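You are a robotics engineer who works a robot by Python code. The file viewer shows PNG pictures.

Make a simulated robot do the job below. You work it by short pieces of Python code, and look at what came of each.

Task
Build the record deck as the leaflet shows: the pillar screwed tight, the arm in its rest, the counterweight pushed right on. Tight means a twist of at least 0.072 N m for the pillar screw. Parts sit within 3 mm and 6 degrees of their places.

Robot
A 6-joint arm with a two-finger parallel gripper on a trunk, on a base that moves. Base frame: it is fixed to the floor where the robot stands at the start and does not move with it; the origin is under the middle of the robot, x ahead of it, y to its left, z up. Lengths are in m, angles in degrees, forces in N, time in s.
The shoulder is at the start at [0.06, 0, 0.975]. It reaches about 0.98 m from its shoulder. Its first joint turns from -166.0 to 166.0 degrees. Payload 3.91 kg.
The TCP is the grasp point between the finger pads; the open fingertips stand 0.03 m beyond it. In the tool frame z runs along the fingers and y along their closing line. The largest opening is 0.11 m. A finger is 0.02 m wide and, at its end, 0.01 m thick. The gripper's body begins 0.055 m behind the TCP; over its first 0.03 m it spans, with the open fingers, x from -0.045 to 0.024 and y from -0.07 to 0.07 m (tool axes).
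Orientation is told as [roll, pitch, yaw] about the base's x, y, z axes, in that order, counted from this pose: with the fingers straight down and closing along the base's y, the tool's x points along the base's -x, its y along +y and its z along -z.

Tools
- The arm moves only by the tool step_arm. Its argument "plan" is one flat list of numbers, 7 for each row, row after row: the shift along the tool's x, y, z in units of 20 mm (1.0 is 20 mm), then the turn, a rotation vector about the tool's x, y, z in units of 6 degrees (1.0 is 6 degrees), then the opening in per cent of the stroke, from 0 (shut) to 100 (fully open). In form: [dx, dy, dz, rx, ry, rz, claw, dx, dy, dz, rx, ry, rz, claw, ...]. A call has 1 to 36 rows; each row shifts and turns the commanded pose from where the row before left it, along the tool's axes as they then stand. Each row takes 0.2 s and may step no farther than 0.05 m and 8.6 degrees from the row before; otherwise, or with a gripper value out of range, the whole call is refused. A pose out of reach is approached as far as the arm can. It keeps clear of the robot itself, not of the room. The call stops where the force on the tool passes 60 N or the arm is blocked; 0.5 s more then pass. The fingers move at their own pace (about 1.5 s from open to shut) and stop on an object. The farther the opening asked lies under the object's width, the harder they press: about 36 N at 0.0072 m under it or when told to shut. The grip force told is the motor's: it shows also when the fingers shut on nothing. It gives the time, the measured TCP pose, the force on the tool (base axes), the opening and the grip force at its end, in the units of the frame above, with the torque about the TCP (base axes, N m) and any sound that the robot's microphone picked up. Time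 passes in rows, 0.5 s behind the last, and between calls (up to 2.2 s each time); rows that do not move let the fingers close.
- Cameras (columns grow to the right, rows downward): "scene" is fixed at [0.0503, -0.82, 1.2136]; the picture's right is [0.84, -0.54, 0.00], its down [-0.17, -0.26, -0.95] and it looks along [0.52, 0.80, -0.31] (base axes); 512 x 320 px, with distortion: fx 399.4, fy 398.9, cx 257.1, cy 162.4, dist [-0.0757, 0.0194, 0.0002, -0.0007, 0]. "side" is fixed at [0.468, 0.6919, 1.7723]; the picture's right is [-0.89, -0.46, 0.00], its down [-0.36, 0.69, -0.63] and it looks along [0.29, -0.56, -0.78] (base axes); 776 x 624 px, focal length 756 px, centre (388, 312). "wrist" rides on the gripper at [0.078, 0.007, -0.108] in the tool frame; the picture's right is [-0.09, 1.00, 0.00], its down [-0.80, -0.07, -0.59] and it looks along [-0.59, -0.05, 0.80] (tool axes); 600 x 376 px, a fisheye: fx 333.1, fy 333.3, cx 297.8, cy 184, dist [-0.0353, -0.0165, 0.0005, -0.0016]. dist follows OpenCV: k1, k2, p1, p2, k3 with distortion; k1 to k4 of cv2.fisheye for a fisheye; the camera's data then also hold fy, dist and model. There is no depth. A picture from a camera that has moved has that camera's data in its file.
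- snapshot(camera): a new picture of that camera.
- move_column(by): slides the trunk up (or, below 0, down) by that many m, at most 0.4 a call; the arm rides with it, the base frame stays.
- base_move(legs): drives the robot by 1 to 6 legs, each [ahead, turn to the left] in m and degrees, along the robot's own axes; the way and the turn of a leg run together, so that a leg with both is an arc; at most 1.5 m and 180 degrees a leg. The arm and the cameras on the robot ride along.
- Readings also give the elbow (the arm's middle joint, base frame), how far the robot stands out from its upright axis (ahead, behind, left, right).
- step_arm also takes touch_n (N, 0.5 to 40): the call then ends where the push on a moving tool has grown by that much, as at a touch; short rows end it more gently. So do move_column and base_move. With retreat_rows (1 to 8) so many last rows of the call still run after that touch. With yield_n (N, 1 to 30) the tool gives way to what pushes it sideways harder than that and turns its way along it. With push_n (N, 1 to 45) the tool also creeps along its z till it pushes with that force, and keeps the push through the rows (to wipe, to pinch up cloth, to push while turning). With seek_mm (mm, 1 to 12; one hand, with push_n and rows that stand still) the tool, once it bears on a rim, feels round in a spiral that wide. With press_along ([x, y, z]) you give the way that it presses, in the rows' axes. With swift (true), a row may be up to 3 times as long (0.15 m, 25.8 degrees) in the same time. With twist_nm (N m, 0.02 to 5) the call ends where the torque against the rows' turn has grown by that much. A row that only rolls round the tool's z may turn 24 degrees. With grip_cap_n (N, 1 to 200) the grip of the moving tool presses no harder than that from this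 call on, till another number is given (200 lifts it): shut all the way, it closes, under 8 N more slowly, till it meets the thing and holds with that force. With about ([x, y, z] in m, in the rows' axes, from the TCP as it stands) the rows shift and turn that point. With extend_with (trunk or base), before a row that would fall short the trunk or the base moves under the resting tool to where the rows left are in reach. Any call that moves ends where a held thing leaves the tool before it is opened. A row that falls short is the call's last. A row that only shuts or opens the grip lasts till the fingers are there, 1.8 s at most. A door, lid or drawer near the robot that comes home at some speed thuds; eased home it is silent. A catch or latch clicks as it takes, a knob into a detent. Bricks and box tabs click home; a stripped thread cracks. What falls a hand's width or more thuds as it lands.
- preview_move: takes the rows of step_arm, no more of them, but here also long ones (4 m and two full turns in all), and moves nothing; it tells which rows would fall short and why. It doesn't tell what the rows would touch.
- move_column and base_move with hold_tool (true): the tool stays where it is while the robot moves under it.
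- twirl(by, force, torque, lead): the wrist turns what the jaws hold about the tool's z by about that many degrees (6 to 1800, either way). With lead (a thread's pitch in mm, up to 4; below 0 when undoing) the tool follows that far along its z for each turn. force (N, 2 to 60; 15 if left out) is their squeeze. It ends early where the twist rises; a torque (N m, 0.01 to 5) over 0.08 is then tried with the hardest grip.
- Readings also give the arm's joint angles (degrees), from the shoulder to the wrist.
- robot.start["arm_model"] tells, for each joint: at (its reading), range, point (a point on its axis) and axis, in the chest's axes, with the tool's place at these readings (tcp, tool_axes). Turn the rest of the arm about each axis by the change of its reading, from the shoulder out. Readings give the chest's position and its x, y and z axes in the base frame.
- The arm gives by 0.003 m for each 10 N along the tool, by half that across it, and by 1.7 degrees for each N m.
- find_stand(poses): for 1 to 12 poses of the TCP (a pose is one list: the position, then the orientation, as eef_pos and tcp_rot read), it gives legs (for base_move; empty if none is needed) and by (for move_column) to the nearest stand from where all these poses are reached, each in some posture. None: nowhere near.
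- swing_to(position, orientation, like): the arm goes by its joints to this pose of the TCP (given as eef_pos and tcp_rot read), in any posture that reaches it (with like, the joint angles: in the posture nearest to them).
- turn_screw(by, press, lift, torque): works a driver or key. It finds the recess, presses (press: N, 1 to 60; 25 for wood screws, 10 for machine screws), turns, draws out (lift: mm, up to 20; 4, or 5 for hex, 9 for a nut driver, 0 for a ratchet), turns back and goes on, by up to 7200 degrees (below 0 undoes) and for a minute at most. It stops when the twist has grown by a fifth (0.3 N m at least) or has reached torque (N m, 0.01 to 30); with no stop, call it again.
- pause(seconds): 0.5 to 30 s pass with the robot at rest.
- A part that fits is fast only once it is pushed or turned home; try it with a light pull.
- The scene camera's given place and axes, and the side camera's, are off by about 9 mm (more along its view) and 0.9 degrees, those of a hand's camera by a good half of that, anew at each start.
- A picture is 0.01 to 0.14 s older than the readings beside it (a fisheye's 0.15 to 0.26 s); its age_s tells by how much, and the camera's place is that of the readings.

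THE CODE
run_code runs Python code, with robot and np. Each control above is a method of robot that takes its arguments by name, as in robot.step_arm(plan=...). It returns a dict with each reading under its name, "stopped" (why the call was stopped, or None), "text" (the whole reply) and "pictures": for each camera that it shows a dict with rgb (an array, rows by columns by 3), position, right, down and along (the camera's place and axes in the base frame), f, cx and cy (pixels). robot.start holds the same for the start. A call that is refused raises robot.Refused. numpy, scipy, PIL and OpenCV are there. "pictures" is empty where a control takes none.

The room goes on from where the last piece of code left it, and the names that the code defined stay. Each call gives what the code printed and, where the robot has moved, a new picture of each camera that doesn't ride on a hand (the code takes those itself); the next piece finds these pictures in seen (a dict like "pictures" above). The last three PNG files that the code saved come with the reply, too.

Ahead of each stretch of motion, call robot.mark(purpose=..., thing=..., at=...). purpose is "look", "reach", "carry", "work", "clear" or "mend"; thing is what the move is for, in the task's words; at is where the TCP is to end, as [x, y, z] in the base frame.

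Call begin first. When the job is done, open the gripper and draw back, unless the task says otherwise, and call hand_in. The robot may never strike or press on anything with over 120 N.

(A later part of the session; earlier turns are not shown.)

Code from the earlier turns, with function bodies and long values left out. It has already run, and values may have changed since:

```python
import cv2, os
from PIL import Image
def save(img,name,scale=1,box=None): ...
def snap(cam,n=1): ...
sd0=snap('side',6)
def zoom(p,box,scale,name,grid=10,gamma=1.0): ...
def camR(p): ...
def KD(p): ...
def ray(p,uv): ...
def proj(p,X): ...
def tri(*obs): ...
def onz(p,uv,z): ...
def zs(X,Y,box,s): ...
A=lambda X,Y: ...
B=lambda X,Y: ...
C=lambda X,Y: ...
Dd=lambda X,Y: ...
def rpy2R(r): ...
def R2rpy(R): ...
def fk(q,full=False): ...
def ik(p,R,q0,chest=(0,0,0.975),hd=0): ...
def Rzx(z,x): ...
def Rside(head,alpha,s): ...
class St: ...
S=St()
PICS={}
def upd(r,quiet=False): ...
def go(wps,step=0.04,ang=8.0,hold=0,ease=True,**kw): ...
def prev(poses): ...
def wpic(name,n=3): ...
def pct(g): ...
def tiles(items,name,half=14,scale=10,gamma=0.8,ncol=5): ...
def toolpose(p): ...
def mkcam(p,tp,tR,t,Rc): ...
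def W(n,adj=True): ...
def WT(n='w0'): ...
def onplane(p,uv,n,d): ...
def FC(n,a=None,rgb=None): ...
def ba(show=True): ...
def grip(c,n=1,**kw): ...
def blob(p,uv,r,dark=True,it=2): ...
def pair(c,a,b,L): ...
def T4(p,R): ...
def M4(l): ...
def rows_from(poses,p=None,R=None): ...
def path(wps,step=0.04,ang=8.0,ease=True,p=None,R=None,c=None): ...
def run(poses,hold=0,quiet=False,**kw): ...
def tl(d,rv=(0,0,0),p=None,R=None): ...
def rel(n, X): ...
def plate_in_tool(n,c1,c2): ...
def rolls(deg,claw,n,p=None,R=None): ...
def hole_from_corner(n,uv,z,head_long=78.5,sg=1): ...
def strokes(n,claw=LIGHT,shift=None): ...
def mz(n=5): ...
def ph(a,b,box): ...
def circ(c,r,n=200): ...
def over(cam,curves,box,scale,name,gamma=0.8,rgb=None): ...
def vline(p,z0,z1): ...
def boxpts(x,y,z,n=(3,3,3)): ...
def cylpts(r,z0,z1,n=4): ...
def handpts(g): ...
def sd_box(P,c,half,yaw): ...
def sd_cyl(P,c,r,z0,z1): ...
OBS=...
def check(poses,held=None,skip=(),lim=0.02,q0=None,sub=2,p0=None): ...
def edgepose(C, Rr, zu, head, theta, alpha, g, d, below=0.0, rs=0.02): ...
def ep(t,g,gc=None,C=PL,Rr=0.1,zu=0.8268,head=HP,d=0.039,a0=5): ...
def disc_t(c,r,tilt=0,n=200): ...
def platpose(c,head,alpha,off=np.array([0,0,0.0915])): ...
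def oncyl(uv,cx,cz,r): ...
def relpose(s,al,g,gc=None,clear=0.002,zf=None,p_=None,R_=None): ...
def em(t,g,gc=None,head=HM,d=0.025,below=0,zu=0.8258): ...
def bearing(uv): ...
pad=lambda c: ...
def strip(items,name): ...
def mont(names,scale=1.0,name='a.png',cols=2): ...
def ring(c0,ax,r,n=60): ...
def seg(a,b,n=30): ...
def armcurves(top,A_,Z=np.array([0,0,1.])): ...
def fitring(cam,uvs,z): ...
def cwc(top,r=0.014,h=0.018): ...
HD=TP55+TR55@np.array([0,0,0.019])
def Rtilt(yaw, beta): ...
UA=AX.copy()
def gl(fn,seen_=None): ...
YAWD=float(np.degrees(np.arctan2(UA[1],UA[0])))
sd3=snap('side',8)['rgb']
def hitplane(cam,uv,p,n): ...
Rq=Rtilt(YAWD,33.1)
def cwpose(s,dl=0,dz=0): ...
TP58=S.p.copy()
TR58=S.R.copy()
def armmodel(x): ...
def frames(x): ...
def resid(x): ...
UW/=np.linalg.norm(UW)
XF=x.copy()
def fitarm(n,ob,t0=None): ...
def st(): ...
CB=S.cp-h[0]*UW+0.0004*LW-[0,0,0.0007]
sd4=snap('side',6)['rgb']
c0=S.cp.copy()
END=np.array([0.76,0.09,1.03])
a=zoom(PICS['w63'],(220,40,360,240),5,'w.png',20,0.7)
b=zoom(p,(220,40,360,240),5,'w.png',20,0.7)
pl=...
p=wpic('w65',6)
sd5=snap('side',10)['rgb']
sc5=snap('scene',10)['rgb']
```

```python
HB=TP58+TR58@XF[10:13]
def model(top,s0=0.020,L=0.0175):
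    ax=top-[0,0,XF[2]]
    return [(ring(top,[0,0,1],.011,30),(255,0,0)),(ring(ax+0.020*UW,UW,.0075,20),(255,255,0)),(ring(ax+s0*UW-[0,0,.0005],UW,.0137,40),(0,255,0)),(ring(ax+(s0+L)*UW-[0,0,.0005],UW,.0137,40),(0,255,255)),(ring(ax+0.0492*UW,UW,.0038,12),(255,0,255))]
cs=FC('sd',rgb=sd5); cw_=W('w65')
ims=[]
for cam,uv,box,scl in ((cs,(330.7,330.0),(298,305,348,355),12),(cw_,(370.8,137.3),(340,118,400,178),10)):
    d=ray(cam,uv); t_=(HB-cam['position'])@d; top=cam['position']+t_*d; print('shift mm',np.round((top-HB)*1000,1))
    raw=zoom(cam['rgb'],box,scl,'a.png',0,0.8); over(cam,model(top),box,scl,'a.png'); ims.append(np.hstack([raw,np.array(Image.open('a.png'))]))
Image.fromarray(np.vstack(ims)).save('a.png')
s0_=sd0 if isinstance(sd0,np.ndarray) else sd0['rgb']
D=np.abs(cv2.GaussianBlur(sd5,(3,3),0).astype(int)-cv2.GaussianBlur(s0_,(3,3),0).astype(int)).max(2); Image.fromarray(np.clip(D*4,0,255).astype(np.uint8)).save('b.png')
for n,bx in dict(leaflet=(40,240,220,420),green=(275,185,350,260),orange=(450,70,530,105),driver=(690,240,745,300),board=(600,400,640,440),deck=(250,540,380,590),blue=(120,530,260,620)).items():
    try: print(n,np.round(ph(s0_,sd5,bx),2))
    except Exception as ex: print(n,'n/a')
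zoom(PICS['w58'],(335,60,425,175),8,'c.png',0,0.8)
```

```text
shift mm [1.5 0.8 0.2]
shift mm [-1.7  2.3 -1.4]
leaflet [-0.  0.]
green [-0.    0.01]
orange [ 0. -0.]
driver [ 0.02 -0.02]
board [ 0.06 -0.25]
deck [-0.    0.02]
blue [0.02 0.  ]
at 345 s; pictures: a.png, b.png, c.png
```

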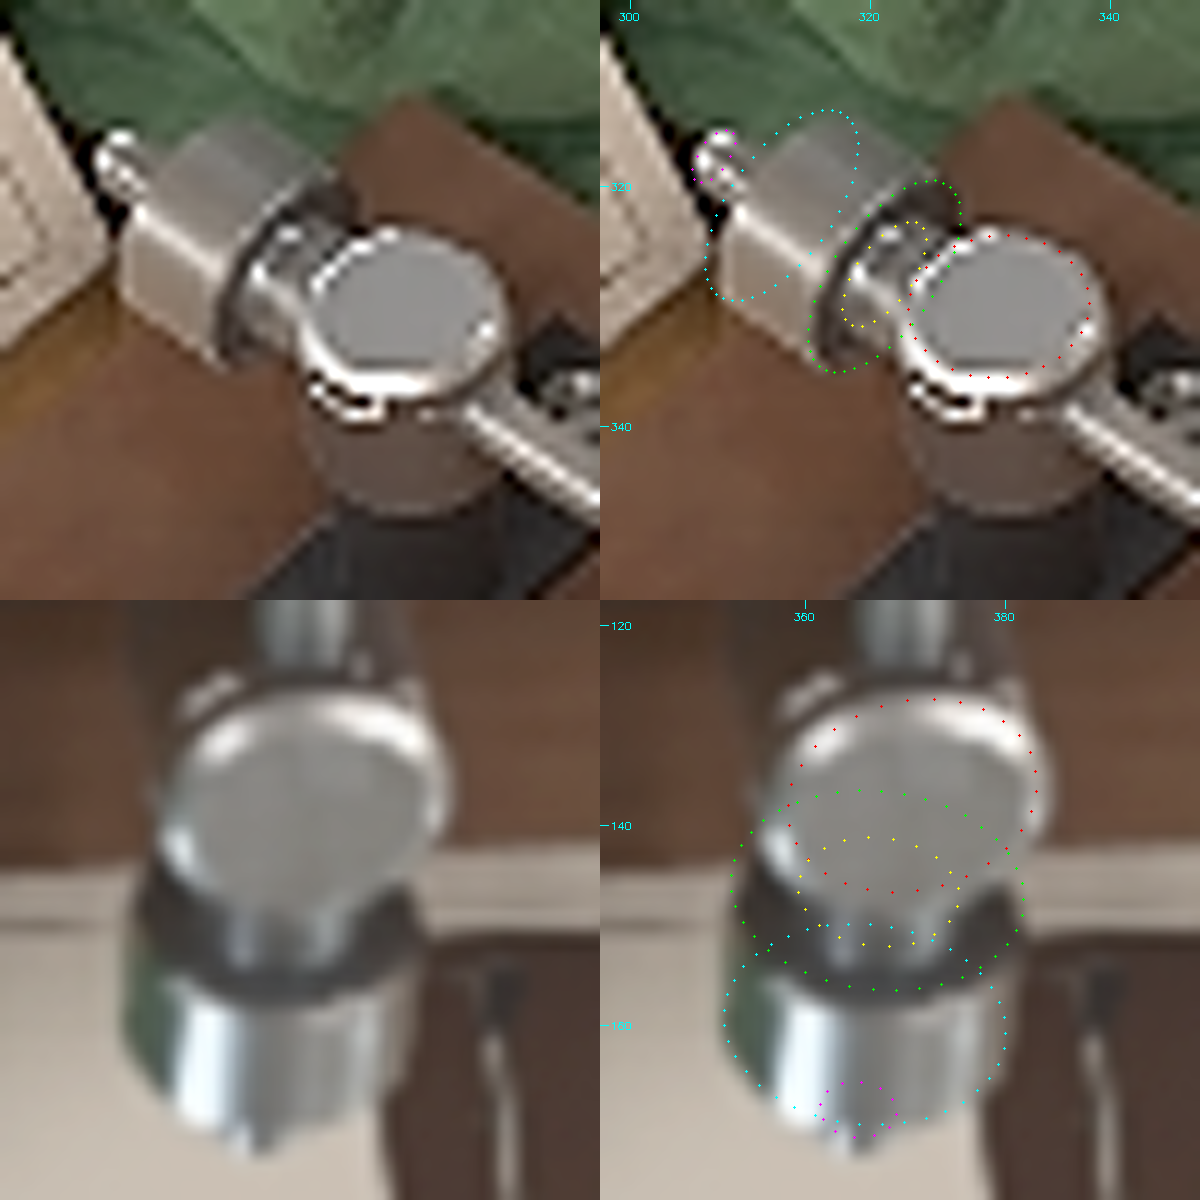

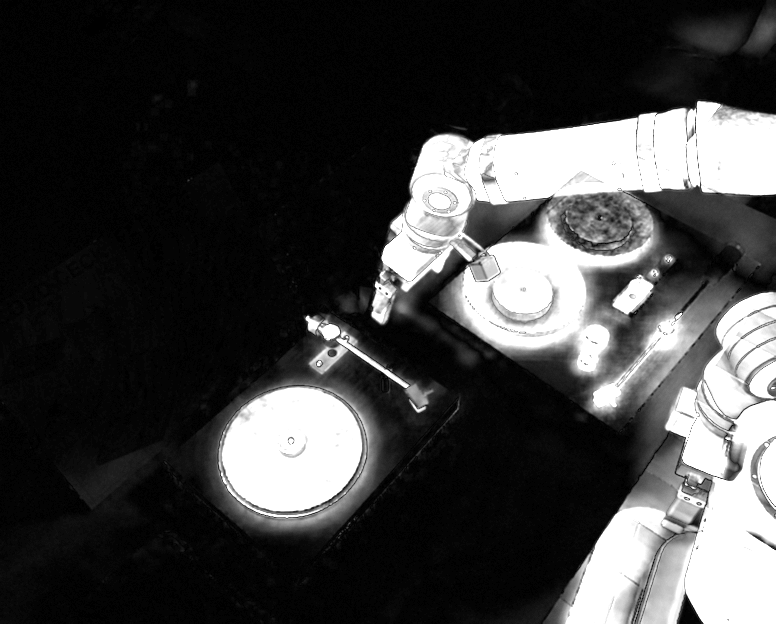

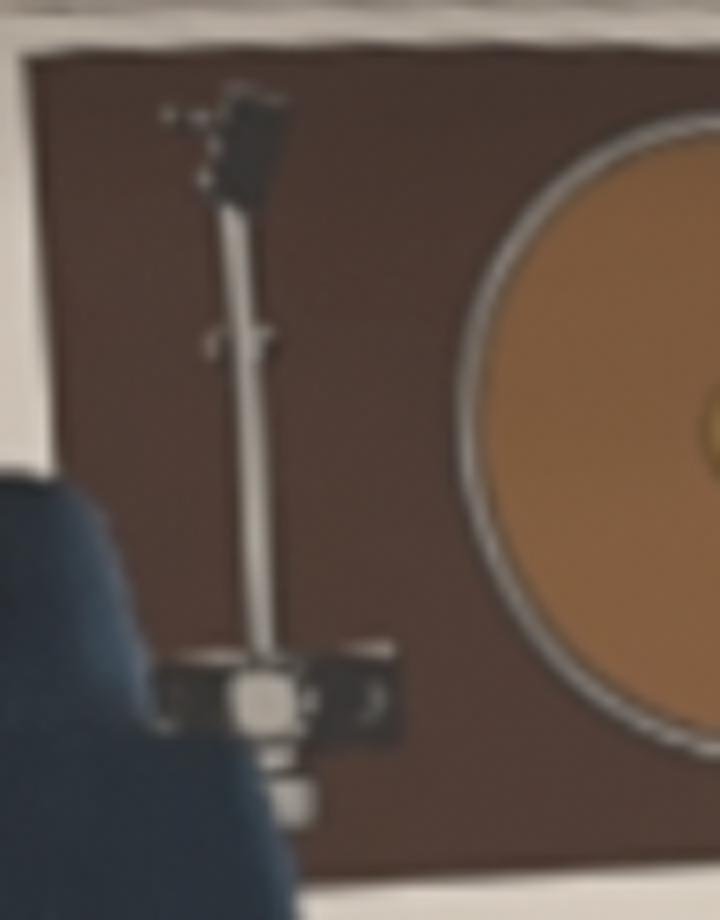

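Request:
hand_in()

```text
Handed in.
```

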